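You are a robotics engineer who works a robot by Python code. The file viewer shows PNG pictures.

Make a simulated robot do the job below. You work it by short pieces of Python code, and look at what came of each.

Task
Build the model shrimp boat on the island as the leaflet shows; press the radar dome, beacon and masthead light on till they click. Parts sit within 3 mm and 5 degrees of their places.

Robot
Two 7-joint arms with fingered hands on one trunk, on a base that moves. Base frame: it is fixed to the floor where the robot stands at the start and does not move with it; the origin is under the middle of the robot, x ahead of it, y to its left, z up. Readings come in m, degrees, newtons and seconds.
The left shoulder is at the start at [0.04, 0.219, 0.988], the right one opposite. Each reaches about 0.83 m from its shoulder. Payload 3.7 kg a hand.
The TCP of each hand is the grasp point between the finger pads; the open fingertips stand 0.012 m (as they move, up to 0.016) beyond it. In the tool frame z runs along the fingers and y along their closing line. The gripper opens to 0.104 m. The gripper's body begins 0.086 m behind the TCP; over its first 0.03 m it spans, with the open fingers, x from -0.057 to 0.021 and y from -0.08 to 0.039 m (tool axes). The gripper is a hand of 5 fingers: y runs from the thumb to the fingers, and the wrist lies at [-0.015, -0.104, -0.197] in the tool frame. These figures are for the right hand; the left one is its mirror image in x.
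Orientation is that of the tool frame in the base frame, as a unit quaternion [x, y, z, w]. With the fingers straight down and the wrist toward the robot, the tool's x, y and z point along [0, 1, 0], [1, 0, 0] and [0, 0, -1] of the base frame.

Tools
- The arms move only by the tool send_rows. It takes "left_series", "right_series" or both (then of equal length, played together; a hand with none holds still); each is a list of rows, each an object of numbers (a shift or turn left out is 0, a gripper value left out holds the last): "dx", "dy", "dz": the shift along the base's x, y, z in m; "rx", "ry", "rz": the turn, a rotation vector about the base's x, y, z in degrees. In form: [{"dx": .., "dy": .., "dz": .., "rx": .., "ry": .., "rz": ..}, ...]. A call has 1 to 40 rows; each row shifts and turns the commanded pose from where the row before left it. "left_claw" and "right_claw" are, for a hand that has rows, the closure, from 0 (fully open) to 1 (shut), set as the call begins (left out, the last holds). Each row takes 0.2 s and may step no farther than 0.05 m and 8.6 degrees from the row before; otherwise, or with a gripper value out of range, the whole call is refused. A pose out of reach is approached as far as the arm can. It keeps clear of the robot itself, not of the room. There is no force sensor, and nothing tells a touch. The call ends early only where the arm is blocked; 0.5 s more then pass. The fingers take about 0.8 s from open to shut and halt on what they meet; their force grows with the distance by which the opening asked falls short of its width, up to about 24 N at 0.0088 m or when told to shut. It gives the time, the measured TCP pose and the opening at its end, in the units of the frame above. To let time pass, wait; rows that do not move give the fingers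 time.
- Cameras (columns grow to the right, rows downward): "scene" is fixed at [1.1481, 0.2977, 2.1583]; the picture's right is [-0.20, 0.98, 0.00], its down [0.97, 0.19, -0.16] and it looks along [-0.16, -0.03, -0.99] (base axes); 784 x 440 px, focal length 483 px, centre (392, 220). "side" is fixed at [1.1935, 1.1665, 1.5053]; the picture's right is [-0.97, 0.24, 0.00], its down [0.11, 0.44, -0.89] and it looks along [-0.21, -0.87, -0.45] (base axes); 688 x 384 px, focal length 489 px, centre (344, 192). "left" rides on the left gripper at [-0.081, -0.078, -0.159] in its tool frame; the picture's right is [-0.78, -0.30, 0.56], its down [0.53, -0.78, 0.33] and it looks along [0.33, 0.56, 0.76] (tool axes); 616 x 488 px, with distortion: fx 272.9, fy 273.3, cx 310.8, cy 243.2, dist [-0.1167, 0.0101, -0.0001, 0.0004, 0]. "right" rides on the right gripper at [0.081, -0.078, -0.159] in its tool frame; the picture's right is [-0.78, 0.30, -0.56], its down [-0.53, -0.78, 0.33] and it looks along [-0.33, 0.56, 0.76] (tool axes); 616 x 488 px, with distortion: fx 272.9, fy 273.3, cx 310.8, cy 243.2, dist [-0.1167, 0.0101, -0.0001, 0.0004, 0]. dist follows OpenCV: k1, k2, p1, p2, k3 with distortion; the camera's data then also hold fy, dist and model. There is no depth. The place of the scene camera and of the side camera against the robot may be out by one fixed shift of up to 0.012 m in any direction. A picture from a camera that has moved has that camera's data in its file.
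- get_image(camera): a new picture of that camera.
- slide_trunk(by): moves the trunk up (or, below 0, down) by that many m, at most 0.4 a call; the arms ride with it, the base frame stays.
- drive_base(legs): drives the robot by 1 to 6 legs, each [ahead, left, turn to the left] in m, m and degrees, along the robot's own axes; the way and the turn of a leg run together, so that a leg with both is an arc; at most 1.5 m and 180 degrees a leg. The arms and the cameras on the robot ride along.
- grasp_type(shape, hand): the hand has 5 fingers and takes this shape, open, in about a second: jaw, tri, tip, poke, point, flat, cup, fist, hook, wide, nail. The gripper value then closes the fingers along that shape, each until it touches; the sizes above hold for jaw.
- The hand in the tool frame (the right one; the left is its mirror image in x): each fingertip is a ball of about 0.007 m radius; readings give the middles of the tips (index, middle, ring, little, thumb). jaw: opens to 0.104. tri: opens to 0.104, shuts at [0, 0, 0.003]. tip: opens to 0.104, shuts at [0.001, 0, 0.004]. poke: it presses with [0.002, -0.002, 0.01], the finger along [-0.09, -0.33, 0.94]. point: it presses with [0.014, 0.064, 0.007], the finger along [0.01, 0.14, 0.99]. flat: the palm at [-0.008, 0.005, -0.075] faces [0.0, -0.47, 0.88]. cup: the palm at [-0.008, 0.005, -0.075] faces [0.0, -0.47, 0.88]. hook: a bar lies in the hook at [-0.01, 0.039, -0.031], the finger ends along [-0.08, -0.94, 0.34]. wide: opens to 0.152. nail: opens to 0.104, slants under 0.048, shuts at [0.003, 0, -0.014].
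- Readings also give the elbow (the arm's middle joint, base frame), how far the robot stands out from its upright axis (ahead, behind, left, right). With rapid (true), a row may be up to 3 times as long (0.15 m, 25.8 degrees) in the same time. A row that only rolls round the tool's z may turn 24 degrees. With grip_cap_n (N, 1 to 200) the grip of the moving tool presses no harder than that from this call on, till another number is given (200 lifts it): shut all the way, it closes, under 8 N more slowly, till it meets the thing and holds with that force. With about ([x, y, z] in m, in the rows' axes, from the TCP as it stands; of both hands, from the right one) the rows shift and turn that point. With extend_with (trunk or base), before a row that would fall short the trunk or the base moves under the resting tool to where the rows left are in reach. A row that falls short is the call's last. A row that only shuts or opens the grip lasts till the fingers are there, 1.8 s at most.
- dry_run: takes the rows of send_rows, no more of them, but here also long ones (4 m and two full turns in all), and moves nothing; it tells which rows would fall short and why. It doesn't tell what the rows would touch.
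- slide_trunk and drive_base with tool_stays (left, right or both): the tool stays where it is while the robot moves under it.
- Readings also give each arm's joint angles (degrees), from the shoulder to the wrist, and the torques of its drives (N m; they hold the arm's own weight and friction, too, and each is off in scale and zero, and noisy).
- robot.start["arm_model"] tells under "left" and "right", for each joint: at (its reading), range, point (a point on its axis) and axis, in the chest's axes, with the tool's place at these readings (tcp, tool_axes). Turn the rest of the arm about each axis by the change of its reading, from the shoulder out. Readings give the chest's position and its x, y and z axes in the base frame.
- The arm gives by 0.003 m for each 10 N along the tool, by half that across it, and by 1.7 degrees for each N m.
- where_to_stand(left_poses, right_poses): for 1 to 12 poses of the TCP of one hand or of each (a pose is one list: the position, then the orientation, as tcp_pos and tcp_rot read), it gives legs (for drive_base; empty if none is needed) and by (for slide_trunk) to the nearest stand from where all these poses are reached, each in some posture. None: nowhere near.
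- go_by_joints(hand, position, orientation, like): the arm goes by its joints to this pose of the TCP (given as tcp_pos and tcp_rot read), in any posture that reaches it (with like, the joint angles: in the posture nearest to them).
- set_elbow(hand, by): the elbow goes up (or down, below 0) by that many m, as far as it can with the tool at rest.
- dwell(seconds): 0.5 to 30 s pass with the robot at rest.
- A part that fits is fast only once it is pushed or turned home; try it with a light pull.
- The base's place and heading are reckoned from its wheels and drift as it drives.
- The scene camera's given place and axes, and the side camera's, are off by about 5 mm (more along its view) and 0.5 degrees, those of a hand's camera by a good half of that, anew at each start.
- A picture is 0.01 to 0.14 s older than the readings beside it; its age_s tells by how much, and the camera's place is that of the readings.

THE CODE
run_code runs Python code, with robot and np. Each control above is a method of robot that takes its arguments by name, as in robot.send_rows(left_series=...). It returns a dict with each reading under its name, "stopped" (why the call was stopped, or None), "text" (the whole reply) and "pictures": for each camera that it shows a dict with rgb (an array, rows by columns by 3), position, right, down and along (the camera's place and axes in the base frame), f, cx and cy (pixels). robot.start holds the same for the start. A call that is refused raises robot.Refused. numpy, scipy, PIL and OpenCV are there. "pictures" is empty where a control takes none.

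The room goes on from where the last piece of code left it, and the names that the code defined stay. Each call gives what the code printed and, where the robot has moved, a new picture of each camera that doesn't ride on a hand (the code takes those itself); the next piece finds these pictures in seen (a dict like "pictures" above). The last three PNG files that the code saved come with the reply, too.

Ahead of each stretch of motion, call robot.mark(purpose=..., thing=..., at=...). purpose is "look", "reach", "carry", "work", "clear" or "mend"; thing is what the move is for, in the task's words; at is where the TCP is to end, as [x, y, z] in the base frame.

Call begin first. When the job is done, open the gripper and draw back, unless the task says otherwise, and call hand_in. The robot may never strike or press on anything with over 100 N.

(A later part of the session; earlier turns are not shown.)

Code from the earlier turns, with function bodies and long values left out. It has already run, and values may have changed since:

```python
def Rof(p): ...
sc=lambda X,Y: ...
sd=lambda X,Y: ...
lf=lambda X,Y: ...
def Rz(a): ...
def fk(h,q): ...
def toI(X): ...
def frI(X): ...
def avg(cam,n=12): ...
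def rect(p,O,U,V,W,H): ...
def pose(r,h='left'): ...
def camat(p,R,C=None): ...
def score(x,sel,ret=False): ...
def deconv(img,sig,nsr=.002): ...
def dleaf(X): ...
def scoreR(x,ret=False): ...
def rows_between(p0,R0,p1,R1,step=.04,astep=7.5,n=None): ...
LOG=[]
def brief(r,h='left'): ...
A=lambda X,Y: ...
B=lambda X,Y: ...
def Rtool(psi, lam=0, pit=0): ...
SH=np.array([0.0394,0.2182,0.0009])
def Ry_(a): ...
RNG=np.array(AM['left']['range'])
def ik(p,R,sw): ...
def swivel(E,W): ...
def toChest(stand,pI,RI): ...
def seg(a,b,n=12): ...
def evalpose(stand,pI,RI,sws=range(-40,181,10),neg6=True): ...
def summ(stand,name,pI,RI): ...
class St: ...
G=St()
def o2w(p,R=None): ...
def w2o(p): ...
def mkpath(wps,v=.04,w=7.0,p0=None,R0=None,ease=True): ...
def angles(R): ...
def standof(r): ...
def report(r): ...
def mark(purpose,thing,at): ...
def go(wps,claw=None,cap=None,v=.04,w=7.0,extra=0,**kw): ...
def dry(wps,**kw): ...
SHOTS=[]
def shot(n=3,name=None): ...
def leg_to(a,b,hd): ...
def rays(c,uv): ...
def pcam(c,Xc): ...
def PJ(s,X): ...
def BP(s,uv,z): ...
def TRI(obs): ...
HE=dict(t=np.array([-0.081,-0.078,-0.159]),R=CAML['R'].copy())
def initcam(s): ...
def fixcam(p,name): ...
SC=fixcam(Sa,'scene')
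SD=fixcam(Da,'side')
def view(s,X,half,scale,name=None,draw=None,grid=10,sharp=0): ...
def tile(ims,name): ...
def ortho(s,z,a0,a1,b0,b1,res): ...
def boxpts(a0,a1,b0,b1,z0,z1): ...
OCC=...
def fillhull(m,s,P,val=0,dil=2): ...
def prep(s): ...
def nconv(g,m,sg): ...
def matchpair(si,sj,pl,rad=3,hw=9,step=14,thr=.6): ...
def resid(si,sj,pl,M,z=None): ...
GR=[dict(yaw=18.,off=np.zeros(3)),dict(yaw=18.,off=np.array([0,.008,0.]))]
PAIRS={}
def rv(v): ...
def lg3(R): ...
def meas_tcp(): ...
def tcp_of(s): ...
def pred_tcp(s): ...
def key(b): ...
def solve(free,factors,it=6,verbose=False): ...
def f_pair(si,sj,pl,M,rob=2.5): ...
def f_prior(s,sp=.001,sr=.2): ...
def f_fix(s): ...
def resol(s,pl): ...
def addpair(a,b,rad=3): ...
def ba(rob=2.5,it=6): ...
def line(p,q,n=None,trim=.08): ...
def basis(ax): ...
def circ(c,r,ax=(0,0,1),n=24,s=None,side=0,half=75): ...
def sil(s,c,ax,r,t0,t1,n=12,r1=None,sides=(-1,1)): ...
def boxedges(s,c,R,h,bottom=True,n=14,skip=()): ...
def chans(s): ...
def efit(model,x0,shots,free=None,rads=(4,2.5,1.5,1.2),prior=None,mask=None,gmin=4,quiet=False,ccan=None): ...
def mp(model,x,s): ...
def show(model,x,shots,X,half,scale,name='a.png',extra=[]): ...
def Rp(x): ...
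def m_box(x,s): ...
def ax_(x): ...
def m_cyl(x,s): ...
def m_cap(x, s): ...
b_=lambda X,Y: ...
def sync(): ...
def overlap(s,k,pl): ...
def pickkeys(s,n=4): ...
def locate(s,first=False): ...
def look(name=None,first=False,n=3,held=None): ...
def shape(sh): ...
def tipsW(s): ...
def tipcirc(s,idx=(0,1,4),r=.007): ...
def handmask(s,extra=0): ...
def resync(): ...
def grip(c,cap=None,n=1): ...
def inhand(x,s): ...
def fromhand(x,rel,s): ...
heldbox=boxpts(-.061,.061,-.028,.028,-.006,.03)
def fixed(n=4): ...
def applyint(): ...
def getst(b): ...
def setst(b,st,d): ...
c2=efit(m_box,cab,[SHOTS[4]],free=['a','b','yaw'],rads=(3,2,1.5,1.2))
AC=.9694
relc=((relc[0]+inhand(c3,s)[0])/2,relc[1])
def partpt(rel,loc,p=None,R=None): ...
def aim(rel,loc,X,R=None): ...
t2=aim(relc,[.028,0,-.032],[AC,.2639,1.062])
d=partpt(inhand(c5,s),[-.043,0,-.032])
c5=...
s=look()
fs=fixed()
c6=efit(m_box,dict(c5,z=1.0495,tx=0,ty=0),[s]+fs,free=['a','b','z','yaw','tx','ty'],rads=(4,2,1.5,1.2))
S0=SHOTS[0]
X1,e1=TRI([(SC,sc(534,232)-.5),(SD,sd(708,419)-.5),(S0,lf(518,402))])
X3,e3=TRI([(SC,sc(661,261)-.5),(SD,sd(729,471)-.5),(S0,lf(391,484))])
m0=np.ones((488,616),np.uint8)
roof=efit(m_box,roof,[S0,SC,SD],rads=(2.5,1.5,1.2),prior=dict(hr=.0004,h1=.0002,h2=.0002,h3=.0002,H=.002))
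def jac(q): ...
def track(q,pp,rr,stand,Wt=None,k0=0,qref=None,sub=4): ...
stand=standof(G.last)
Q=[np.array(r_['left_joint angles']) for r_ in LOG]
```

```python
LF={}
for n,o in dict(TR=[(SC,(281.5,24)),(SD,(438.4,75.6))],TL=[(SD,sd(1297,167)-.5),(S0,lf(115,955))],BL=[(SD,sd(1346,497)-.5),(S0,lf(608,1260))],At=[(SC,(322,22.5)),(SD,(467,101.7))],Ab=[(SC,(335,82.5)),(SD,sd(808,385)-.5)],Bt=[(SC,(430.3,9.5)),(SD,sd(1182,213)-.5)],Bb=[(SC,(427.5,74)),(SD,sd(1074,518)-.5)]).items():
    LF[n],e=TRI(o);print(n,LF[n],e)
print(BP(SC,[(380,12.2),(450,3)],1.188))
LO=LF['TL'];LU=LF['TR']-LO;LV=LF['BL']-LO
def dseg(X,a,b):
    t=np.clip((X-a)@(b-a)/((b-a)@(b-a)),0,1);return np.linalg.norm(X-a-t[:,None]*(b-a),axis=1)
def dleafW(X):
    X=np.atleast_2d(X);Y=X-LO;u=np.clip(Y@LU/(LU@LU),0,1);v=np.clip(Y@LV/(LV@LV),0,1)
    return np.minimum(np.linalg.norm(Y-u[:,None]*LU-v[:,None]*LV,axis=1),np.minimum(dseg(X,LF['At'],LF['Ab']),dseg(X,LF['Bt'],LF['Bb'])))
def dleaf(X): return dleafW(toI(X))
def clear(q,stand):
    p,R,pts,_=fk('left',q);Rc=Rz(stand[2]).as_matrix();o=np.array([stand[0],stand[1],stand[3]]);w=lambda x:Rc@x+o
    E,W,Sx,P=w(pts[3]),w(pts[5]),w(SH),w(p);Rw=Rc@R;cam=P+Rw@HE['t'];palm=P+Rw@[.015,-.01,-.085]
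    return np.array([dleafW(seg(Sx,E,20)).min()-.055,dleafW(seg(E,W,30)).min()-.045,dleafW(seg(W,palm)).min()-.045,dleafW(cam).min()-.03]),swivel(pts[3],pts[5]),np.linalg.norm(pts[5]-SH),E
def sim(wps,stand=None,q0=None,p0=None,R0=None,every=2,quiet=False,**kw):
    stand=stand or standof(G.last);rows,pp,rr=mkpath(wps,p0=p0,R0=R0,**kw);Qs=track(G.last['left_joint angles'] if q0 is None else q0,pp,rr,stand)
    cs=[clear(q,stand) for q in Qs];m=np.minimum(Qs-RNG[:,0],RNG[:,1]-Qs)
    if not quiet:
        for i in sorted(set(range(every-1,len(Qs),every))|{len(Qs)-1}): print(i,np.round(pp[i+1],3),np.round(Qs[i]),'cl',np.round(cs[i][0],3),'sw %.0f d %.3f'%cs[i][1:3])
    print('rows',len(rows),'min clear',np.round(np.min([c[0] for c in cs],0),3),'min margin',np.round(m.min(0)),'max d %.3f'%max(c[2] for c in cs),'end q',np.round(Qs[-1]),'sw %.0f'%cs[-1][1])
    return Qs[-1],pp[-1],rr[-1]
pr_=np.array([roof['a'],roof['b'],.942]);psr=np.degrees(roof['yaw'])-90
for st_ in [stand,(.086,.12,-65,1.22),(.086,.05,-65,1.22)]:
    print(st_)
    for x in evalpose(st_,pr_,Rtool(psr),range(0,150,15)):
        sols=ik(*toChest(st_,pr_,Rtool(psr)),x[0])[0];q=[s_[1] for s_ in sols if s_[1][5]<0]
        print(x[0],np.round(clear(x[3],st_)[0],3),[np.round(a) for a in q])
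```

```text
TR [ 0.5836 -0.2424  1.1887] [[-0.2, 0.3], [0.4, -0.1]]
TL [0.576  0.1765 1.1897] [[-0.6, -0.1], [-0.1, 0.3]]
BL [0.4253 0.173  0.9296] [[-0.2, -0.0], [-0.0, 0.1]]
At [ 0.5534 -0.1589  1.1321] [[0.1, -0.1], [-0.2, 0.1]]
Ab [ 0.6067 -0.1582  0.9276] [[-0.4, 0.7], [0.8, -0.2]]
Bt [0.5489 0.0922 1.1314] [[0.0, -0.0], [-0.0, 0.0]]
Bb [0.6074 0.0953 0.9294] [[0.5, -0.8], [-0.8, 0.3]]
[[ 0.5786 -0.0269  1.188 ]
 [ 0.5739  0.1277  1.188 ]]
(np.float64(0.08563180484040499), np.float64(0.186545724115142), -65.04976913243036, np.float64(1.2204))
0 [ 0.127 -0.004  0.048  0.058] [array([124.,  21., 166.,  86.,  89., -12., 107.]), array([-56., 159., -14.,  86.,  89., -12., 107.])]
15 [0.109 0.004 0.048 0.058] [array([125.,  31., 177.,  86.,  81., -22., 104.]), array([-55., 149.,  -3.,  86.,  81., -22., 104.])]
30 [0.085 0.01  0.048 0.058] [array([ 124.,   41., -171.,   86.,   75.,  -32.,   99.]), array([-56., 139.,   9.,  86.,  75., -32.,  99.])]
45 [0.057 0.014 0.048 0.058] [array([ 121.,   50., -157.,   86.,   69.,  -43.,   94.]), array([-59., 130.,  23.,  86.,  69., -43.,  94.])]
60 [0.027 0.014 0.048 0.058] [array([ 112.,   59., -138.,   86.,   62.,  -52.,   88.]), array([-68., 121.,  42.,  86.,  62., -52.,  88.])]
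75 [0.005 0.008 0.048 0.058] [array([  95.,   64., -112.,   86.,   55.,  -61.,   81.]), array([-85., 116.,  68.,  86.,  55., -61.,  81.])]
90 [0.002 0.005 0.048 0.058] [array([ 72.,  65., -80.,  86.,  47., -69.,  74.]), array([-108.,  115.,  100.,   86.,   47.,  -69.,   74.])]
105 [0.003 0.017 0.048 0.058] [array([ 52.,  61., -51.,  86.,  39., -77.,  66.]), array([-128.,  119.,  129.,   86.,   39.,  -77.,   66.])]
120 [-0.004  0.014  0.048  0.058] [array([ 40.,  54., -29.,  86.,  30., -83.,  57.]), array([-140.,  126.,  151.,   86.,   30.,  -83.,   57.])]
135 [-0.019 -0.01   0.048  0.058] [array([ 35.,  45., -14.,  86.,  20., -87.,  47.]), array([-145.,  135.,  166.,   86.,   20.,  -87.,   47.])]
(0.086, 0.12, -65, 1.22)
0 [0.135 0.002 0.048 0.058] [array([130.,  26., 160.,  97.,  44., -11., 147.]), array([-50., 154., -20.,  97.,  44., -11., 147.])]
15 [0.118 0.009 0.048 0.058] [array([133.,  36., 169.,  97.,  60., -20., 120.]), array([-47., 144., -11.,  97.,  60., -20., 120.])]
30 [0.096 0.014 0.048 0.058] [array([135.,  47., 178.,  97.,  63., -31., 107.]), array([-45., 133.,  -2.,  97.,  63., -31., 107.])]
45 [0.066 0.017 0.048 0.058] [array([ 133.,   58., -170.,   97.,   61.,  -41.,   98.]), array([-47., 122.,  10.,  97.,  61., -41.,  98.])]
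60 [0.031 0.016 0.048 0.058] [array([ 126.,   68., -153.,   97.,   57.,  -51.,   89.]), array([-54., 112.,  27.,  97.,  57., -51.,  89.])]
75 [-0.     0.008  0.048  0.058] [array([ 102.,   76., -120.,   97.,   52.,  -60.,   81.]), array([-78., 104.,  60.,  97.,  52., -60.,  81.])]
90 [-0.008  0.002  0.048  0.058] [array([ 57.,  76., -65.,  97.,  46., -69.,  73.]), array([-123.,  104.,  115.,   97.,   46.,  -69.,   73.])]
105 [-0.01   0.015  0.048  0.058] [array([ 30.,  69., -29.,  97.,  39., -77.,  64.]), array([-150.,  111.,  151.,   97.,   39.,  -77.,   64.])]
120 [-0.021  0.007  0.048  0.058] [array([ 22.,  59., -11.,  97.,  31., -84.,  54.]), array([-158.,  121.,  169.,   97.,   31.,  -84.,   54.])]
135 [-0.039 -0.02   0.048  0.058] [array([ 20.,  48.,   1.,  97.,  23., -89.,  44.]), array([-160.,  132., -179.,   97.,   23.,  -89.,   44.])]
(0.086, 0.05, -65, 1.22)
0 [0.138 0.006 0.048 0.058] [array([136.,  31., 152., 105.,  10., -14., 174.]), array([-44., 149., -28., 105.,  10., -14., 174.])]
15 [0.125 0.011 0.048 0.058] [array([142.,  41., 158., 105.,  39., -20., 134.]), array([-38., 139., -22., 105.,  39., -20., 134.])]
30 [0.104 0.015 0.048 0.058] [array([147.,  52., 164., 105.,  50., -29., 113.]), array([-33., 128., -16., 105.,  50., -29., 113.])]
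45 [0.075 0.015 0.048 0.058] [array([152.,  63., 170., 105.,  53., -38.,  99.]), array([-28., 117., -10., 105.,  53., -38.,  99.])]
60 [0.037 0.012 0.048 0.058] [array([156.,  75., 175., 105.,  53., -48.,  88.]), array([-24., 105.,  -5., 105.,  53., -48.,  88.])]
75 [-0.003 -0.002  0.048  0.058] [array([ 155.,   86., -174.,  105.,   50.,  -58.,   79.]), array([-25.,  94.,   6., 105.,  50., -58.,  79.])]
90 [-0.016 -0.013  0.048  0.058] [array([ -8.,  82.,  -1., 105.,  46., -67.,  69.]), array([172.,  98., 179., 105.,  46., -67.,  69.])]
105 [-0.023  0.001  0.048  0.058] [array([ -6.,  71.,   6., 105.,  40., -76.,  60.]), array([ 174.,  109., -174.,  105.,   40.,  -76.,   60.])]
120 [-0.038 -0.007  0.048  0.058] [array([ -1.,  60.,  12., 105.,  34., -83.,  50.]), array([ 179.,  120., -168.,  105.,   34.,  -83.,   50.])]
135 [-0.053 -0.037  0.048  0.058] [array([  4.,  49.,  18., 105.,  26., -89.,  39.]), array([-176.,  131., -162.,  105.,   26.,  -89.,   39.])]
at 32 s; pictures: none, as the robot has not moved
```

```python
def simelbow(q,sw1):
    q=np.array(q,float)
    for i in range(2000):
        J,p,R,pts=jac(q);sw=swivel(pts[3],pts[5])
        if abs(sw-sw1)<.4: break
        n=np.linalg.svd(J)[2][-1];_,_,p2,_=fk('left',q+n*.1);q=q+n*.5*np.sign((swivel(p2[3],p2[5])-sw)*(sw1-sw))
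    return q
Rr_=Rtool(psr,0,.8);pr_=np.array([roof['a'],roof['b'],.942])+Rr_[:,0]*[.045,.045,0]
print(pr_)
up=G.p+[0,0,.07]
wp=[([.88,.12,1.14],Rtool(-8)),(pr_+[.02,0,.13],Rr_),(pr_+[0,0,.04],Rr_),(pr_,Rr_)]
q1,p1,R1=sim([(up,None)],quiet=True)
sim(wp,q0=q1,p0=p1,R0=R1)
for sw in (60,45,30):
    q2=simelbow(q1,sw);print(sw,np.round(q2),clear(q2,stand)[3]-clear(q1,stand)[3])
    sim(wp,q0=q2,p0=p1,R0=R1,every=3)
for x in evalpose(stand,pr_,Rr_,range(15,125,15)):
    sols=ik(*toChest(stand,pr_,Rr_),x[0])[0];q=[s_[1] for s_ in sols if s_[1][5]<0]
    print(x[0],np.round(clear(x[3],stand)[0],3),[np.round(a) for a in q])
```

```text
[ 0.7675 -0.0643  0.942 ]
rows 2 min clear [0.09  0.116 0.271 0.294] min margin [102.  59. 109.  45. 104.  37. 147.] max d 0.576 end q [ 68.  84. -33.  47.  50. -78.  20.] sw 124
1 [0.933 0.192 1.138] [ 61.  89. -36.  63.  58. -80.  31.] cl [0.11  0.131 0.249 0.265] sw 112 d 0.541
3 [0.887 0.131 1.14 ] [ 60.  89. -37.  76.  59. -84.  39.] cl [0.109 0.114 0.211 0.219] sw 110 d 0.506
5 [0.849 0.057 1.133] [ 62.  81. -36.  82.  54. -90.  45.] cl [0.078 0.074 0.176 0.175] sw 113 d 0.485
7 [ 0.814 -0.025  1.108] [ 64.  71. -39.  84.  48. -92.  49.] cl [0.032 0.029 0.134 0.127] sw 116 d 0.480
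9 [ 0.788 -0.064  1.073] [ 61.  67. -41.  87.  46. -88.  52.] cl [0.019 0.012 0.093 0.083] sw 114 d 0.471
11 [ 0.769 -0.064  1.   ] [ 50.  69. -43.  92.  44. -81.  61.] cl [0.034 0.013 0.049 0.061] sw 106 d 0.453
13 [ 0.767 -0.064  0.942] [ 44.  68. -45.  90.  41. -73.  65.] cl [0.036 0.025 0.061 0.08 ] sw 102 d 0.459
rows 14 min clear [0.018 0.011 0.049 0.061] min margin [106.  57. 102.  51. 105.  23. 107.] max d 0.564 end q [ 44.  68. -45.  90.  41. -73.  65.] sw 102
60 [ 171.   69. -195.   47.  106.  -54.   25.] [-0.0202  0.0041  0.1064]
2 [0.909 0.162 1.14 ] [ 180.   61. -203.   70.  102.  -51.   41.] cl [0.158 0.169 0.228 0.241] sw 55 d 0.522
5 [0.849 0.057 1.133] [ 169.   54. -193.   82.   99.  -48.   55.] cl [0.156 0.147 0.176 0.175] sw 49 d 0.485
8 [ 0.8   -0.053  1.092] [ 150.   46. -180.   85.   98.  -41.   68.] cl [0.137 0.11  0.113 0.104] sw 39 d 0.478
11 [ 0.769 -0.064  1.   ] [ 140.   43. -182.   92.   80.  -31.   91.] cl [0.119 0.04  0.049 0.061] sw 29 d 0.453
13 [ 0.767 -0.064  0.942] [ 130.   44. -179.   90.   68.  -28.  104.] cl [0.092 0.02  0.061 0.08 ] sw 27 d 0.459
rows 14 min clear [0.092 0.02  0.049 0.061] min margin [-10.  66. -56.  51.  59.  62.  68.] max d 0.564 end q [ 130.   44. -179.   90.   68.  -28.  104.] sw 27
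45 [ 167.   63. -204.   47.  122.  -48.   22.] [-0.0239 -0.0124  0.1275]
2 [0.909 0.162 1.14 ] [ 172.   52. -211.   70.  119.  -41.   36.] cl [0.163 0.175 0.228 0.241] sw 38 d 0.522
5 [0.849 0.057 1.133] [ 164.   42. -203.   82.  118.  -36.   49.] cl [0.169 0.157 0.176 0.175] sw 30 d 0.485
8 [ 0.8   -0.053  1.092] [ 148.   33. -193.   85.  117.  -29.   61.] cl [0.159 0.11  0.113 0.104] sw 20 d 0.478
11 [ 0.769 -0.064  1.   ] [ 134.   20. -203.   92.  110.   -6.   84.] cl [0.158 0.033 0.049 0.061] sw -4 d 0.453
13 [ 0.767 -0.064  0.942] [ 119.   10. -213.   90.  119.    9.   91.] cl [ 0.139 -0.01   0.061  0.08 ] sw -25 d 0.459
rows 14 min clear [ 0.139 -0.01   0.049  0.061] min margin [ -2.  33. -66.  51.  43.  69.  81.] max d 0.564 end q [ 119.   10. -213.   90.  119.    9.   91.] sw -25
30 [ 161.   59. -213.   47.  140.  -43.   16.] [-0.0266 -0.0332  0.1434]
2 [0.909 0.162 1.14 ] [ 165.   46. -218.   70.  138.  -34.   27.] cl [0.165 0.176 0.228 0.241] sw 24 d 0.522
5 [0.849 0.057 1.133] [ 158.   34. -211.   82.  139.  -28.   37.] cl [0.176 0.159 0.176 0.175] sw 15 d 0.485
8 [ 0.8   -0.053  1.092] [ 145.   25. -203.   85.  141.  -21.   46.] cl [0.171 0.109 0.113 0.104] sw 5 d 0.478
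11 [ 0.769 -0.064  1.   ] [ 132.   17. -207.   92.  142.   -3.   55.] cl [0.162 0.031 0.049 0.061] sw -9 d 0.453
13 [ 0.767 -0.064  0.942] [ 122.   15. -208.   90.  146.    5.   58.] cl [ 0.136 -0.003  0.061  0.08 ] sw -17 d 0.459
rows 14 min clear [ 0.136 -0.003  0.049  0.061] min margin [  5.  38. -71.  51.  18.  74. 114.] max d 0.564 end q [ 122.   15. -208.   90.  146.    5.   58.] sw -17
15 [0.11  0.016 0.061 0.08 ] [array([129.,  35., 172.,  90.,  69., -20., 112.]), array([-51., 145.,  -8.,  90.,  69., -20., 112.])]
30 [0.088 0.021 0.061 0.08 ] [array([ 130.,   46., -177.,   90.,   68.,  -30.,  102.]), array([-50., 134.,   3.,  90.,  68., -30., 102.])]
45 [0.066 0.024 0.061 0.08 ] [array([ 127.,   56., -164.,   90.,   64.,  -40.,   95.]), array([-53., 124.,  16.,  90.,  64., -40.,  95.])]
60 [0.046 0.022 0.061 0.08 ] [array([ 118.,   65., -146.,   90.,   59.,  -50.,   87.]), array([-62., 115.,  34.,  90.,  59., -50.,  87.])]
75 [0.035 0.014 0.061 0.08 ] [array([  97.,   72., -115.,   90.,   53.,  -59.,   80.]), array([-83., 108.,  65.,  90.,  53., -59.,  80.])]
90 [0.036 0.016 0.061 0.08 ] [array([ 64.,  72., -72.,  90.,  46., -67.,  72.]), array([-116.,  108.,  108.,   90.,   46.,  -67.,   72.])]
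105 [0.035 0.026 0.061 0.08 ] [array([ 40.,  66., -39.,  90.,  39., -75.,  63.]), array([-140.,  114.,  141.,   90.,   39.,  -75.,   63.])]
120 [0.026 0.03  0.061 0.08 ] [array([ 30.,  57., -19.,  90.,  31., -81.,  54.]), array([-150.,  123.,  161.,   90.,   31.,  -81.,   54.])]
at 32 s; pictures: none, as the robot has not moved
```

```python
pre=pr_+[.045,0,.062]
wp=[(G.p+[0,0,.06],None),([.93,.17,1.14],Rtool(-4)),([.85,.02,1.11],Rtool(-15)),(pre+[.005,0,.05],Rr_),(pre,Rr_)]
q1,p1,R1=sim(wp,every=3,v=.035)
sim([(pr_+[0,0,.016],None),(pr_,None)],q0=q1,p0=p1,R0=R1,v=.015,every=1)
mark('reach','cabin roof',pre)
go(wp,v=.035)
s=look('left.png');s['em']=handmask(s);fs=fixed()
roof=efit(m_box,dict(roof,H=.004),[S0,SC,SD,s],rads=(2.5,1.5,1.2),prior=dict(hr=.0004,h1=.0002,h2=.0002,h3=.0002,H=.001))
tile([view(fs[0],(420,75),(95,75),4,grid=20),view(fs[1],(520,130),(120,100),3,grid=20)],'a.png')
```

```text
2 [0.965 0.226 1.129] [ 66.  85. -34.  50.  53. -78.  22.] cl [0.095 0.121 0.277 0.295] sw 121 d 0.570
5 [0.908 0.132 1.137] [ 63.  85. -35.  69.  55. -84.  35.] cl [0.093 0.106 0.227 0.237] sw 115 d 0.525
8 [0.861 0.043 1.117] [ 62.  78. -37.  78.  53. -87.  42.] cl [0.066 0.065 0.178 0.178] sw 114 d 0.499
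11 [ 0.825 -0.05   1.076] [ 62.  67. -40.  79.  46. -86.  47.] cl [0.016 0.019 0.126 0.121] sw 115 d 0.497
14 [ 0.812 -0.064  1.004] [ 53.  67. -42.  81.  45. -77.  53.] cl [0.022 0.022 0.093 0.102] sw 109 d 0.490
rows 15 min clear [0.014 0.016 0.093 0.1  ] min margin [104.  58. 105.  46. 100.  28. 119.] max d 0.573 end q [ 53.  67. -42.  81.  45. -77.  53.] sw 109
0 [ 0.804 -0.064  1.001] [ 52.  67. -42.  83.  44. -77.  54.] cl [0.025 0.021 0.085 0.095] sw 108 d 0.483
1 [ 0.79  -0.064  0.992] [ 50.  68. -43.  87.  44. -78.  58.] cl [0.03  0.02  0.07  0.083] sw 106 d 0.472
2 [ 0.779 -0.064  0.983] [ 49.  68. -43.  89.  43. -77.  60.] cl [0.033 0.019 0.06  0.077] sw 105 d 0.463
3 [ 0.771 -0.064  0.973] [ 47.  69. -44.  91.  43. -77.  62.] cl [0.035 0.019 0.054 0.075] sw 104 d 0.458
4 [ 0.768 -0.064  0.962] [ 46.  69. -44.  91.  42. -76.  64.] cl [0.036 0.021 0.053 0.078] sw 103 d 0.456
5 [ 0.767 -0.064  0.949] [ 45.  68. -44.  91.  41. -74.  65.] cl [0.036 0.023 0.058 0.081] sw 102 d 0.458
6 [ 0.767 -0.064  0.942] [ 44.  68. -45.  90.  41. -73.  65.] cl [0.036 0.025 0.061 0.08 ] sw 102 d 0.459
rows 7 min clear [0.025 0.019 0.053 0.075] min margin [110.  78. 102.  53. 120.  37. 107.] max d 0.483 end q [ 44.  68. -45.  90.  41. -73.  65.] sw 102
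t 35.2 stop None tcp [ 0.8107 -0.0644  1.0033] [-20.24  -0.22   1.06] err [-1.8 -0.1 -0.7] w 0.068 J [53.1, 68.3, -43.6, 83.2, 45.1, -76.3, 54.4] sw 107 d 0.483 leaf 0.021 stand [  0.086   0.187 -65.05    1.222]
shot 11 {'g': 76, 'd': 0} med 0.08 sd [0.63 1.11 0.44] TCP [ 0.8114 -0.0667  1.0027] [-20.15  -0.06   1.24] vs cmd [-1.03 -2.35 -1.25] [-0.2  -0.39  0.07]
fit n [117, 132, 132, 118] med 0.15 a=751.2(0.0) b=-107.5(0.1) z=936.8(0.1) yaw=69.71°(0.06) L=129.5(0.1) W=57.7(0.1) H=4.8(0.3) h1=43.1(0.1) h2=13.0(0.1) h3=-43.1(0.1) hr=3.4(0.0)
crop scene* u=X/4+324.5 v=Y/4+-0.5 (760, 600)
crop side* u=X/3+399.5 v=Y/3+29.5 (720, 600)
at 35 s; pictures: scene, side, left.png, a.png
```

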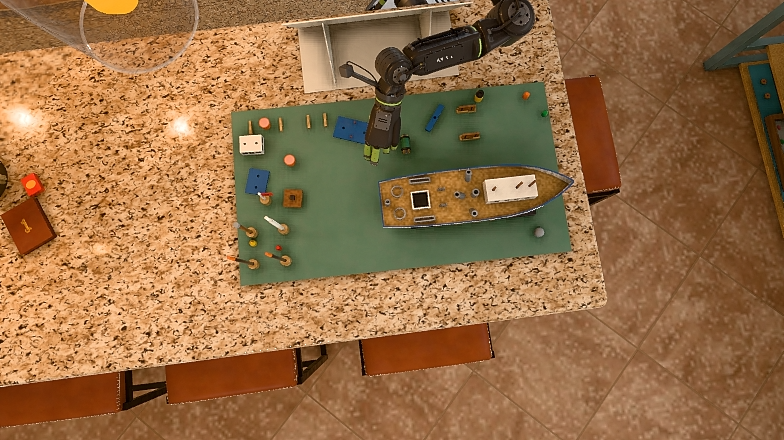

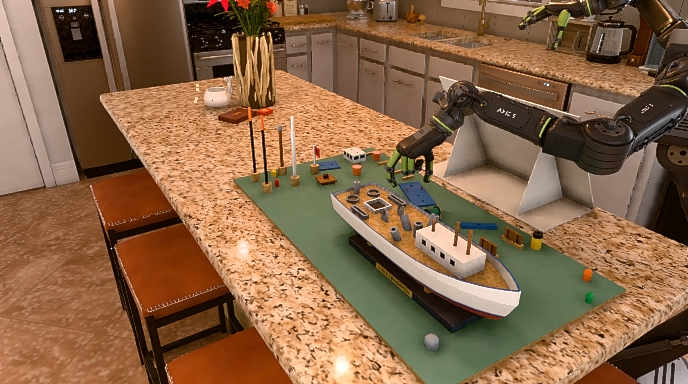

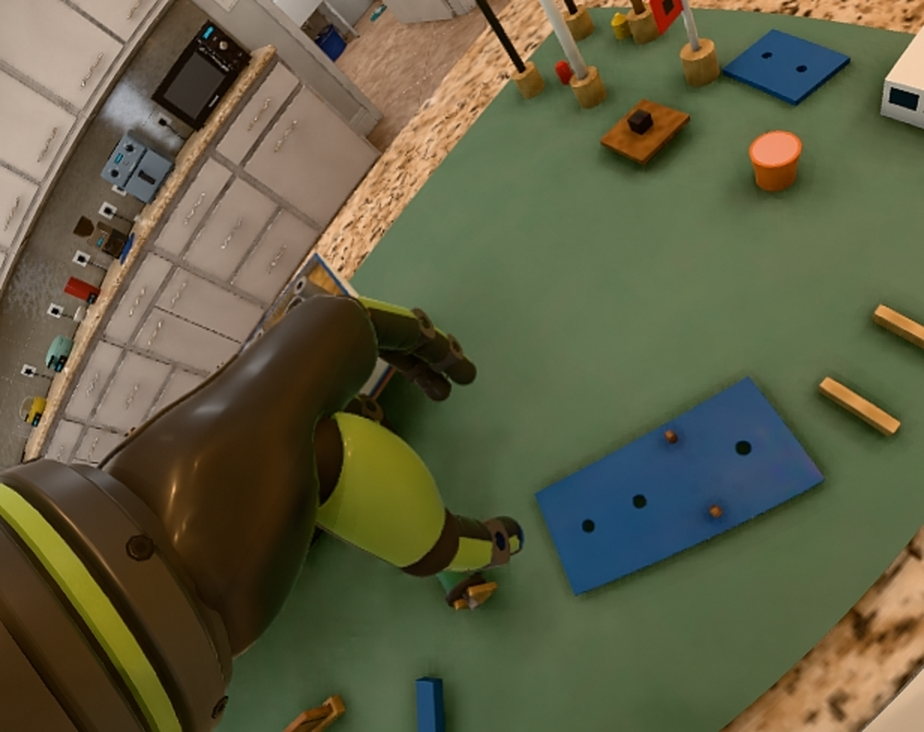

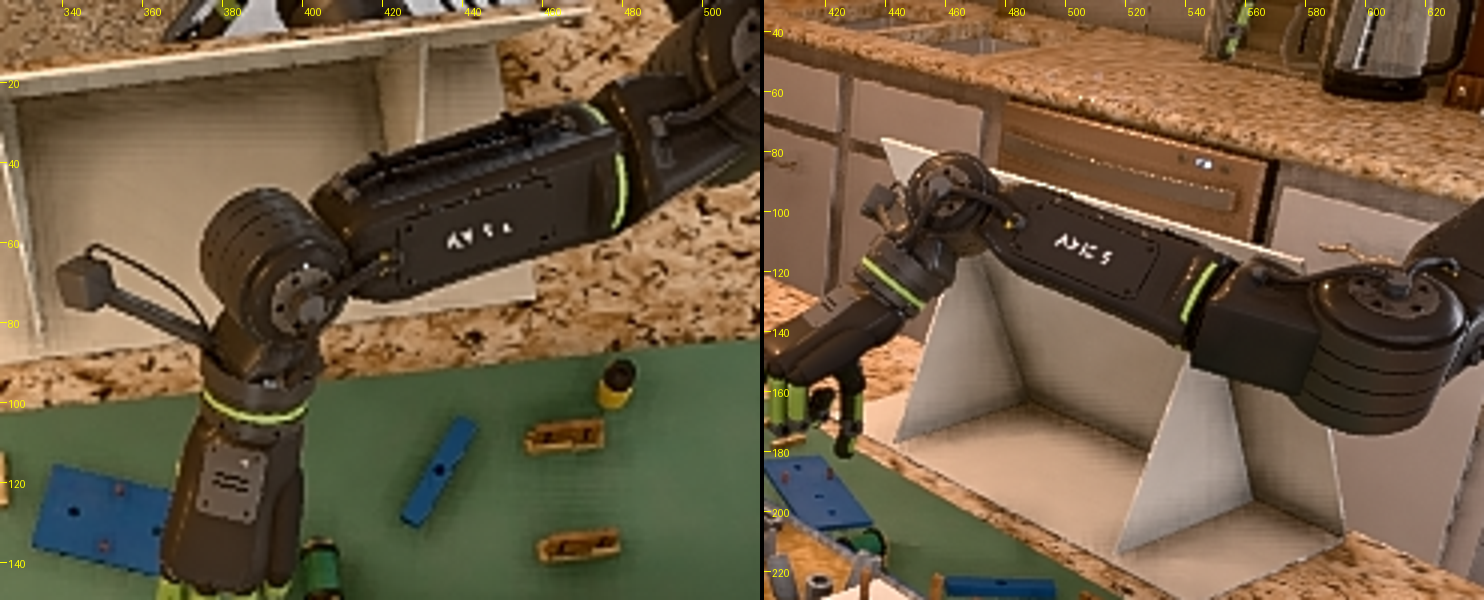

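```python
roof.update(L=.130,W=.058,H=.0045,h1=.043,h2=.013,h3=-.043,bot=0)
r1=efit(m_box,roof,[s],free=['a','b','z','yaw'],rads=(2,1.5,1.2))
r1=efit(m_box,dict(roof,z=.937),[s],free=['a','b','yaw'],rads=(2,1.5,1.2))
psr=np.degrees(r1['yaw'])-90;Rr_=Rtool(psr,0,1.0);pr_=np.array([r1['a'],r1['b'],.9415])+Rr_[:,0]*[.045,.045,0]
mark('reach','cabin roof',pr_)
go([(pr_+[0,0,.018],Rr_),(pr_,Rr_)],v=.016,extra=1)
print(G.last['left_fingertips'],LOG[-2]['left_fingertips'],G.last['left_joint torques'],LOG[-2]['left_joint torques'])
s=look();s['em']=handmask(s);fs=fixed()
r2=efit(m_box,r1,[s],free=['a','b','z','yaw'],rads=(4,2,1.5,1.2));print(inhand(r2,s))
tile([view(s,(340,290),(90,85),4.5,draw=[mp(m_box,r2,s),tipcirc(s)]),view(fs[1],G.p,(30,30),11,draw=[np.vstack([circ(c,.007,fs[1]['C']-c,20)[0] for c in tipsW(s)[[0,1,4]]])])],'a.png')
```

```text
fit n [104] med 0.09 a=751.3(0.1) b=-107.5(0.0) z=936.2(0.2) yaw=69.72°(0.06)
fit n [104] med 0.16 a=751.1(0.0) b=-107.6(0.1) yaw=69.73°(0.08)
t 37.0 stop None tcp [ 0.7675 -0.0632  0.9417] [-20.21  -0.31   0.66] err [0.8 2.1 0.2] w 0.068 J [43.7, 69.2, -45.4, 91.7, 41.3, -73.1, 66.2] sw 101 d 0.454 leaf 0.023 stand [  0.086   0.186 -65.022   1.222]
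[[-0.009, 0.0399, 0.0041], [0.0092, 0.0413, 0.0046], [0.0244, -0.0073, -0.0552], [0.0359, -0.0088, -0.0627], [0.0, -0.0413, 0.0026]] [[-0.009, 0.0399, 0.0041], [0.0092, 0.0413, 0.0046], [0.0244, -0.0073, -0.0552], [0.0359, -0.0088, -0.0627], [0.0, -0.0413, 0.0026]] [10.58, 8.28, 6.26, 1.99, -0.77, 0.34, 0.02] [10.98, 7.92, 5.95, 2.5, -0.58, 0.42, 0.02]
shot 12 {'g': 23, 'd': 0} med 0.15 sd [1.44 1.91 1.89] TCP [ 0.7652 -0.0668  0.9376] [-20.06   0.05   1.23] vs cmd [-1.47 -1.48 -3.93] [-0.03 -0.23  0.21]
fit n [45] med 0.13 a=748.3(0.1) b=-106.4(0.1) z=940.0(0.5) yaw=69.71°(0.10)
(array([-0.0429, -0.0023, -0.0025]), array([[ 1.    ,  0.004 ,  0.0008],
       [ 0.004 , -0.9998,  0.0215],
       [ 0.0009, -0.0215, -0.9998]]))
crop 12 u=X/4.5+249.5 v=Y/4.5+204.5 (810, 765)
crop side* u=X/11+391.5 v=Y/11+168.5 (660, 660)
at 37 s; pictures: scene, side, a.png
```

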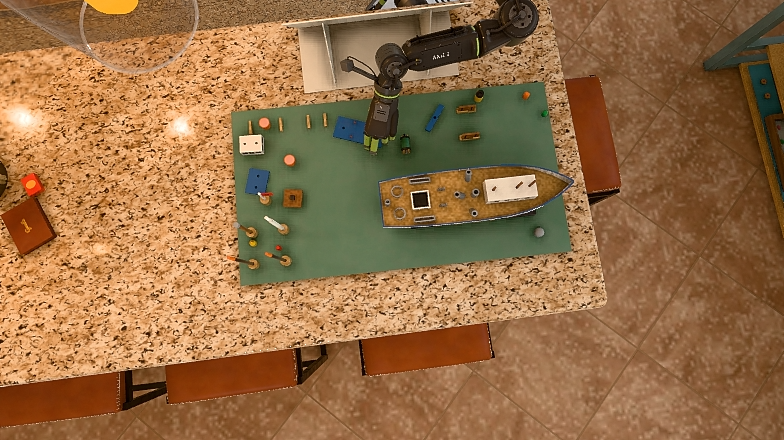

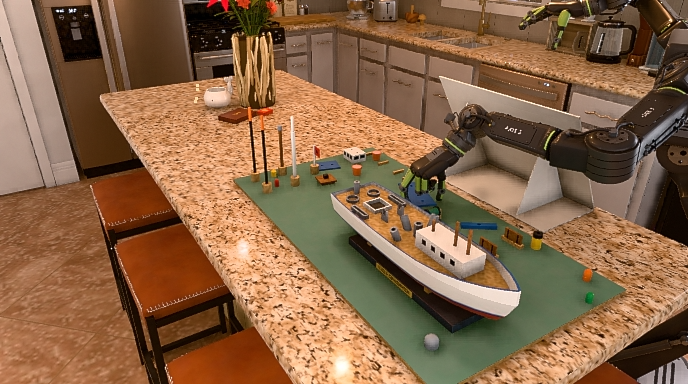

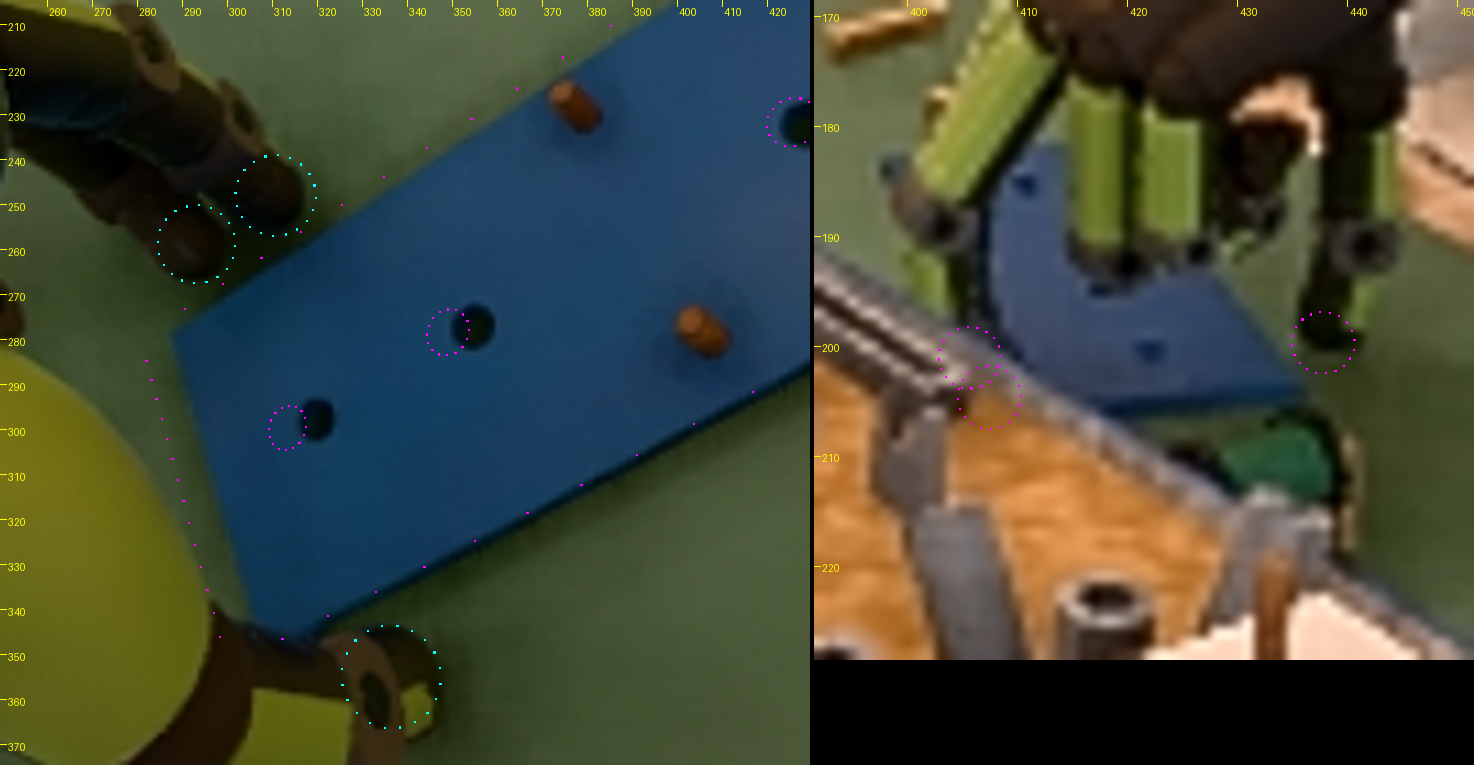

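```python
def f_cmd(s,sp=.0012,sr=.3):
    def f():
        p,R=tcp_of(s);p2,R2=s['cmd'];return np.r_[(p-p2)/sp,lg3(R@R2.T)/np.radians(sr)]
    return (f,[('cam',s)],0)
def locate(s,first=False,sp=.0012):
    meas_tcp();p,R=pred_tcp(s)
    if not first: p=(p+s['cmd'][0])/2
    s['C']=p+R@HE['t'];s['Rc']=HE['R']@R.T;prep(s);keys=pickkeys(s)
    pri=[f_prior(s,.02,1.)] if first else [f_prior(s,sp,.25),f_cmd(s,sp)]
    for rad,rob in (((16,16),(4,3),(2,2.5)) if first else ((6,6),(2,2.5))):
        for k in keys: addpair(s,k,rad)
        F=[f_pair(*v,rob=rob) for kk,v in PAIRS.items() if kk[0]==str(s['id'])]
        cov,_=solve([('cam',s)],F+pri,10)
        if rad>4: prep(s)
    mine=[v for kk,v in PAIRS.items() if kk[0]==str(s['id'])]
    n={pl:sum(len(v[3]) for v in mine if v[2]==pl) for pl in 'gd'}
    e=np.concatenate([np.linalg.norm(resid(*v),axis=1) for v in mine]) if mine else np.array([9])
    sd_=np.sqrt(np.diag(cov)[:3]);s['sd']=sd_.max();s['bad']=sd_.max()>.0005
    good=[k for k in SHOTS if k['grp']==s['grp'] and not k.get('bad')] or [s]
    if s['grp']: solve([('grp',GR[s['grp']])],[f_prior(k) for k in good])
    sync();p,R=tcp_of(s)
    print('shot',s['id'],n,'med %.2f'%np.median(e),'sd',np.round(sd_*1e3,2),'TCP',p,angles(R),'vs cmd',np.round((p-s['cmd'][0])*1e3,2),np.round(np.degrees(lg3(R@s['cmd'][1].T)),2))
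    G.p,G.R=p,R
SHOTS[11]['bad']=True
locate(s)
r2=efit(m_box,r1,[s],free=['a','b','z','yaw'],rads=(5,3,2,1.5,1.2));print(inhand(r2,s))
print('tip heights over the roof top',np.round((tipsW(s)[[0,1,4],2]-r2['z'])*1e3,1))
tile([view(s,(360,270),(110,95),4,draw=[mp(m_box,r2,s),tipcirc(s)]),view(fs[1],G.p,(25,25),11,draw=[np.vstack([circ(c,.007,fs[1]['C']-c,20)[0] for c in tipsW(s)[[0,1,4]]])])],'a.png')
```

```text
shot 12 {'g': 33, 'd': 0} med 0.19 sd [0.78 0.9  0.82] TCP [ 0.7661 -0.0655  0.9403] [-20.24  -0.11   0.86] vs cmd [-0.57 -0.12 -1.16] [-0.06  0.17  0.02]
fit n [102] med 0.13 a=750.8(0.1) b=-107.1(0.0) z=935.1(0.1) yaw=69.60°(0.07)
(array([-0.0443, -0.0001,  0.0054]), array([[ 1.    ,  0.0027, -0.002 ],
       [ 0.0027, -0.9999,  0.0151],
       [-0.002 , -0.0151, -0.9999]]))
tip heights over the roof top [1.8 1.3 2. ]
crop 12 u=X/4+249.5 v=Y/4+174.5 (880, 760)
crop side* u=X/11+396.5 v=Y/11+173.5 (550, 550)
at 37 s; pictures: a.png
```

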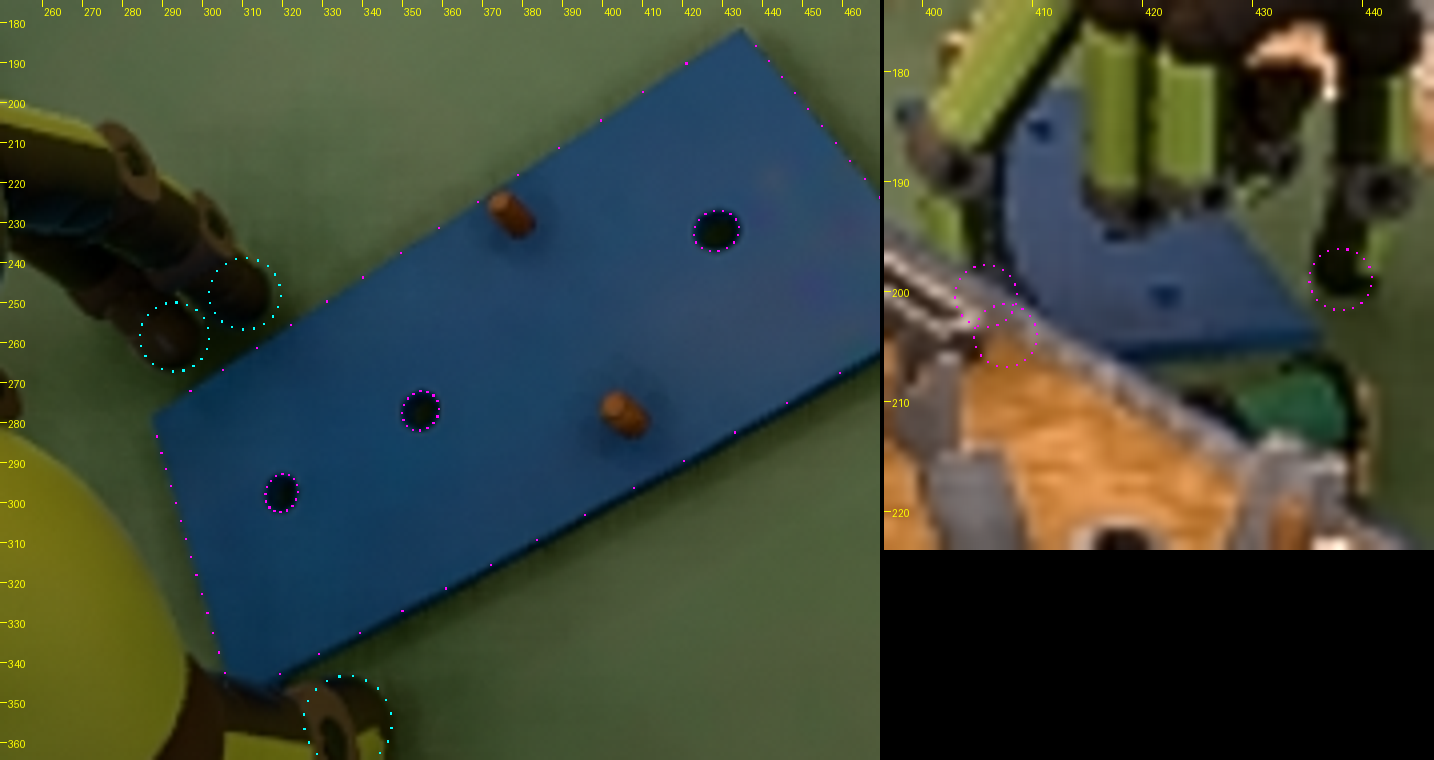

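```python
z0=inhand(r2,s)[0][2]
go([(G.p-[0,0,.003],None)],v=.0015)
print(G.last['left_fingertips'],G.last['left_joint torques'])
s=look();s['em']=handmask(s)
r3=efit(m_box,r2,[s],free=['a','b','z','yaw'],rads=(3,2,1.5,1.2));print(inhand(r3,s),'went down',z0-inhand(r3,s)[0][2])
```

```text
t 38.2 stop None tcp [ 0.7679 -0.063   0.9402] [-20.24  -0.31   0.66] err [1.8 2.5 2.9] w 0.0679 J [43.6, 69.2, -45.4, 91.4, 41.2, -72.8, 66.1] sw 100 d 0.455 leaf 0.024 stand [  0.086   0.186 -65.049   1.222]
[[-0.009, 0.0399, 0.0041], [0.0094, 0.0391, 0.0038], [0.0244, -0.0073, -0.0552], [0.0359, -0.0088, -0.0627], [0.0, -0.0413, 0.0026]] [9.83, 7.74, 4.75, 1.47, -0.56, 0.09, -0.1]
shot 13 {'g': 20, 'd': 0} med 0.16 sd [0.85 0.96 0.86] TCP [ 0.7669 -0.0645  0.939 ] [-20.26  -0.13   0.97] vs cmd [0.81 1.01 1.61] [-0.05 -0.09 -0.02]
fit n [102] med 0.13 a=750.9(0.1) b=-106.5(0.0) z=934.7(0.1) yaw=69.61°(0.07)
(array([-0.045 , -0.0006,  0.0044]), array([[ 1.    ,  0.0022, -0.0023],
       [ 0.0022, -0.9999,  0.0169],
       [-0.0022, -0.0169, -0.9999]])) went down 0.000955368250222079
at 38 s; pictures: scene, side
```

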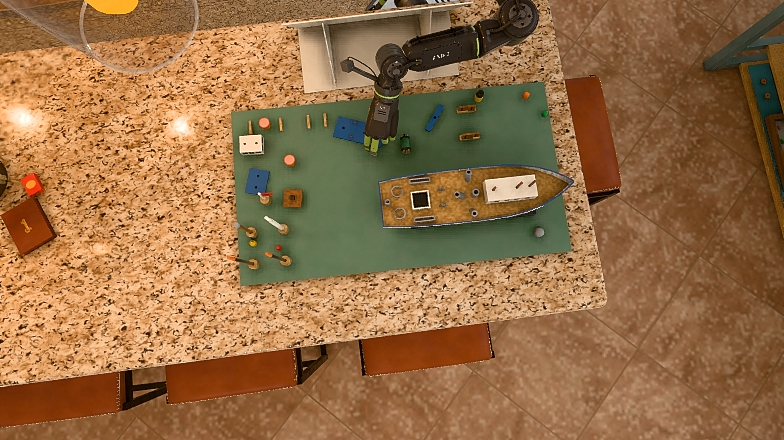

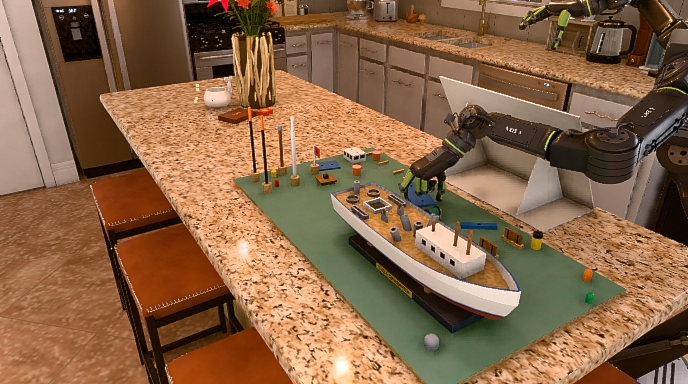

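```python
grip(1,10)
mark('carry','cabin roof',G.p+[.03,0,.04])
go([(G.p+[0,0,.012],None),(G.p+[.015,0,.035],None)],v=.008)
G.p-=[0,0,.002]
print(G.last['left_fingertips'])
s=look();s['em']=handmask(s);fs=fixed()
r4=efit(m_box,fromhand(r3,inhand(r3,SHOTS[-2]),s),[s],free=['a','b','z','yaw','tx','ty'],rads=(5,3,2,1.5,1.2));print(inhand(r4,s))
tile([view(s,(380,270),(130,105),3.5,draw=[mp(m_box,r4,s),tipcirc(s,r=.005)]),view(fs[1],G.p,(35,35),8,draw=[mp(m_box,r4,fs[1])])],'a.png')
```

```text
t 38.9 stop None tcp [ 0.7672 -0.0629  0.9417] [-20.24  -0.31   0.66] err [0.3 1.6 2.7] w 0.0578 J [43.5, 69.3, -45.4, 91.6, 41.3, -72.8, 66.2] sw 100 d 0.454 leaf 0.024 stand [  0.086   0.186 -65.05    1.222]
tips [[-0.0089, 0.0331, 0.0042], [0.0071, 0.0354, 0.0043], [0.0244, -0.0073, -0.0552], [0.0359, -0.0088, -0.0627], [-0.0003, -0.0395, 0.0032]]
t 40.9 stop None tcp [ 0.7818 -0.0628  0.9739] [-20.24  -0.31   0.66] err [-0.2  1.7 -0.1] w 0.0114 J [48.9, 70.0, -45.9, 89.7, 44.3, -75.1, 61.9] sw 102 d 0.461 leaf 0.020 stand [  0.086   0.186 -65.05    1.222]
[[-0.0085, 0.01, 0.0044], [0.0094, 0.0122, 0.004], [0.0244, -0.0073, -0.0552], [0.036, -0.0077, -0.0618], [0.0003, -0.0153, 0.003]]
shot 14 {'g': 42, 'd': 0} med 0.12 sd [0.68 0.87 0.82] TCP [ 0.7814 -0.0643  0.9726] [-20.28  -0.04   0.88] vs cmd [-0.52  0.2   0.62] [ 0.12  0.05 -0.02]
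fit n [40] med 0.20 a=766.7(0.3) b=-106.4(0.3) z=964.6(0.6) yaw=70.12°(0.68) tx=1.05°(0.89) ty=4.90°(2.20)
(array([-0.0447,  0.0007,  0.0081]), array([[ 0.9999, -0.0066,  0.0117],
       [-0.0078, -0.9948,  0.1017],
       [ 0.011 , -0.1018, -0.9947]]))
crop 14 u=X/3.5+249.5 v=Y/3.5+164.5 (910, 735)
crop side* u=X/8+382.5 v=Y/8+153.5 (560, 560)
at 41 s; pictures: scene, side, a.png
```

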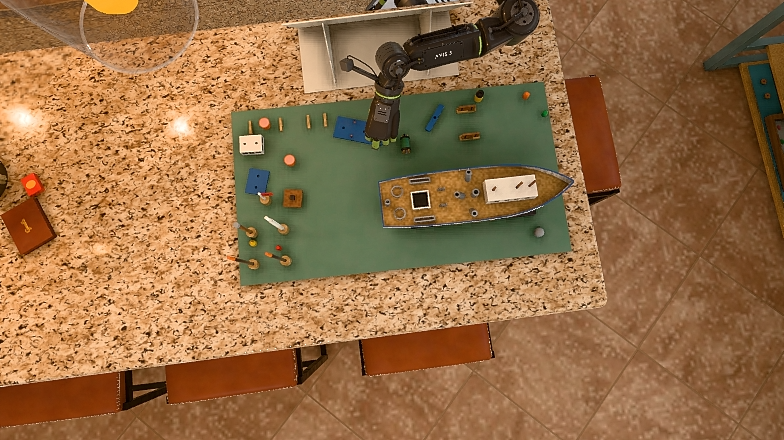

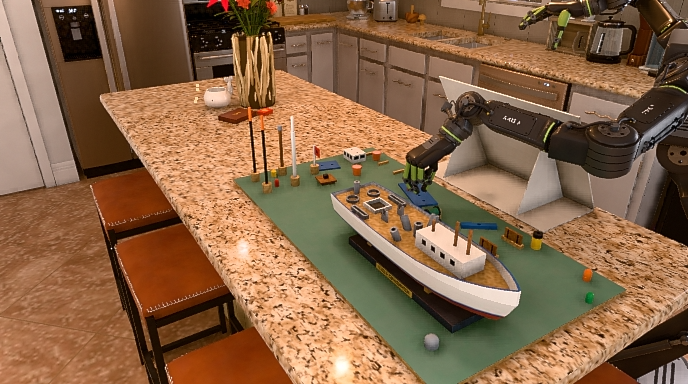

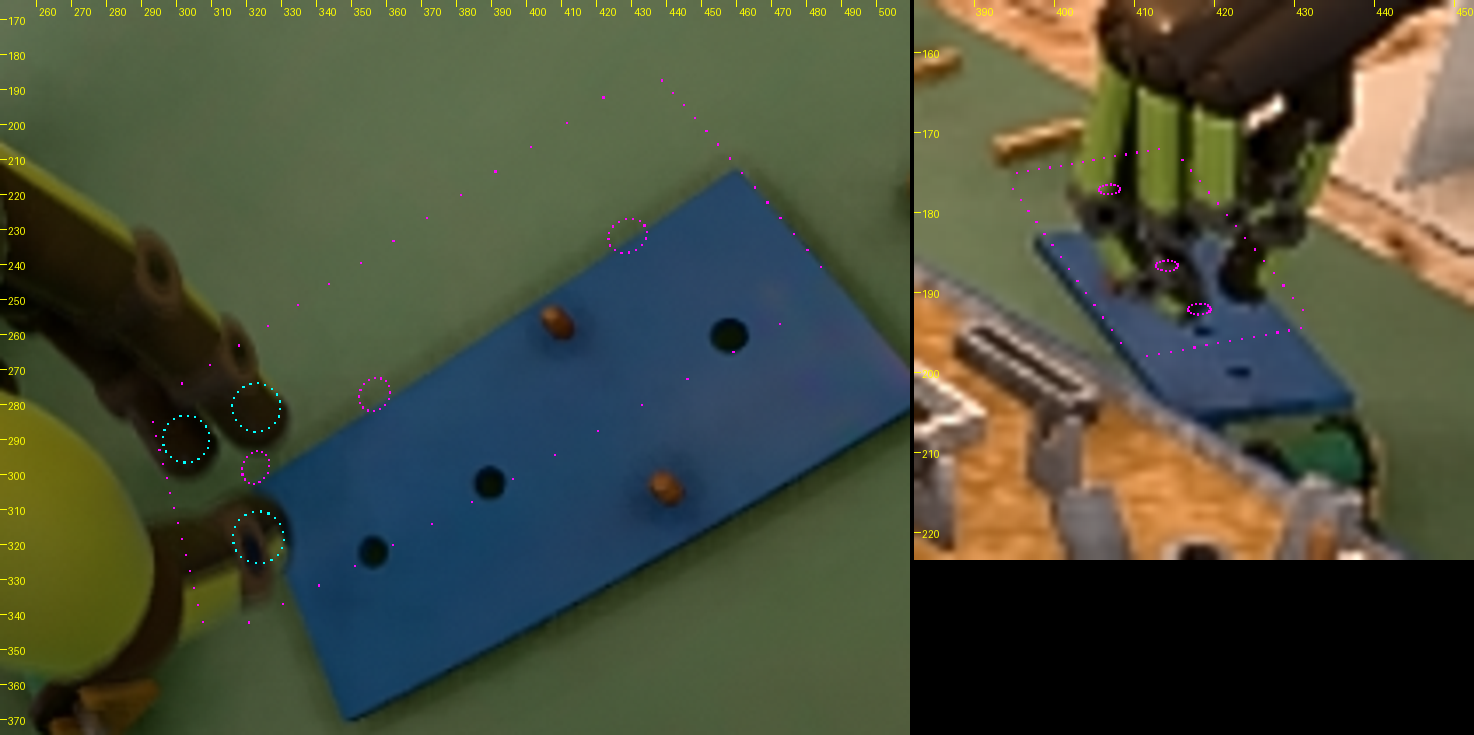

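```python
r4=efit(m_box,dict(r3,tx=0,ty=0),[s],free=['a','b','z','yaw'],rads=(6,4,3,2,1.5,1.2))
psr=np.degrees(r4['yaw'])-90;Rr_=Rtool(psr,-.5,1.2);pr_=np.array([r4['a'],r4['b'],r4['z']+.0045])+Rr_[:,0]*[.043,.043,0]
mark('mend','cabin roof',pr_)
go([(pr_+[0,0,.018],Rr_)],claw=.40,cap=200,v=.006)
print(G.last['left_fingertips'])
go([(pr_,Rr_)],v=.006,extra=1);print(G.last['left_fingertips'])
s=look();s['em']=handmask(s)
r3=efit(m_box,r4,[s],free=['a','b','z','yaw'],rads=(4,3,2,1.5,1.2));print(inhand(r3,s),np.round((tipsW(s)[[0,1,4],2]-r3['z'])*1e3,1))
```

```text
fit n [98] med 0.09 a=748.8(0.1) b=-106.3(0.0) z=934.8(0.2) yaw=71.99°(0.06)
t 42.7 stop None tcp [ 0.7621 -0.0642  0.9589] [-17.97  -0.57   0.73] err [0.  1.2 1.6] w 0.0615 J [46.6, 69.6, -46.4, 93.4, 41.5, -76.8, 68.5] sw 101 d 0.448 leaf 0.018 stand [  0.086   0.186 -65.051   1.222]
[[-0.0093, 0.0378, 0.0038], [0.0085, 0.0378, 0.004], [0.0244, -0.0073, -0.0552], [0.036, -0.0077, -0.0618], [0.0003, -0.0401, 0.0022]]
t 43.9 stop None tcp [ 0.7623 -0.0637  0.9426] [-17.97  -0.57   0.73] err [0.2 1.8 3.3] w 0.0617 J [44.6, 69.1, -47.0, 92.6, 40.3, -74.5, 69.6] sw 100 d 0.451 leaf 0.021 stand [  0.086   0.186 -65.051   1.222]
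[[-0.0093, 0.0378, 0.0038], [0.0085, 0.0378, 0.004], [0.0244, -0.0073, -0.0552], [0.036, -0.0077, -0.0618], [-0.0008, -0.0385, 0.0024]]
shot 15 {'g': 18, 'd': 0} med 0.22 sd [0.86 0.96 0.88] TCP [ 0.7625 -0.0653  0.9401] [-17.98  -0.41   1.08] vs cmd [0.45 0.17 0.78] [0.13 0.09 0.02]
fit n [100] med 0.10 a=748.5(0.1) b=-106.7(0.0) z=935.7(0.1) yaw=72.13°(0.06)
(array([-0.0437, -0.0007,  0.0047]), array([[ 1.    , -0.0021, -0.0071],
       [-0.0019, -0.9998,  0.0188],
       [-0.0072, -0.0188, -0.9998]])) [1.4 1.1 1.3]
at 44 s; pictures: scene, side
```

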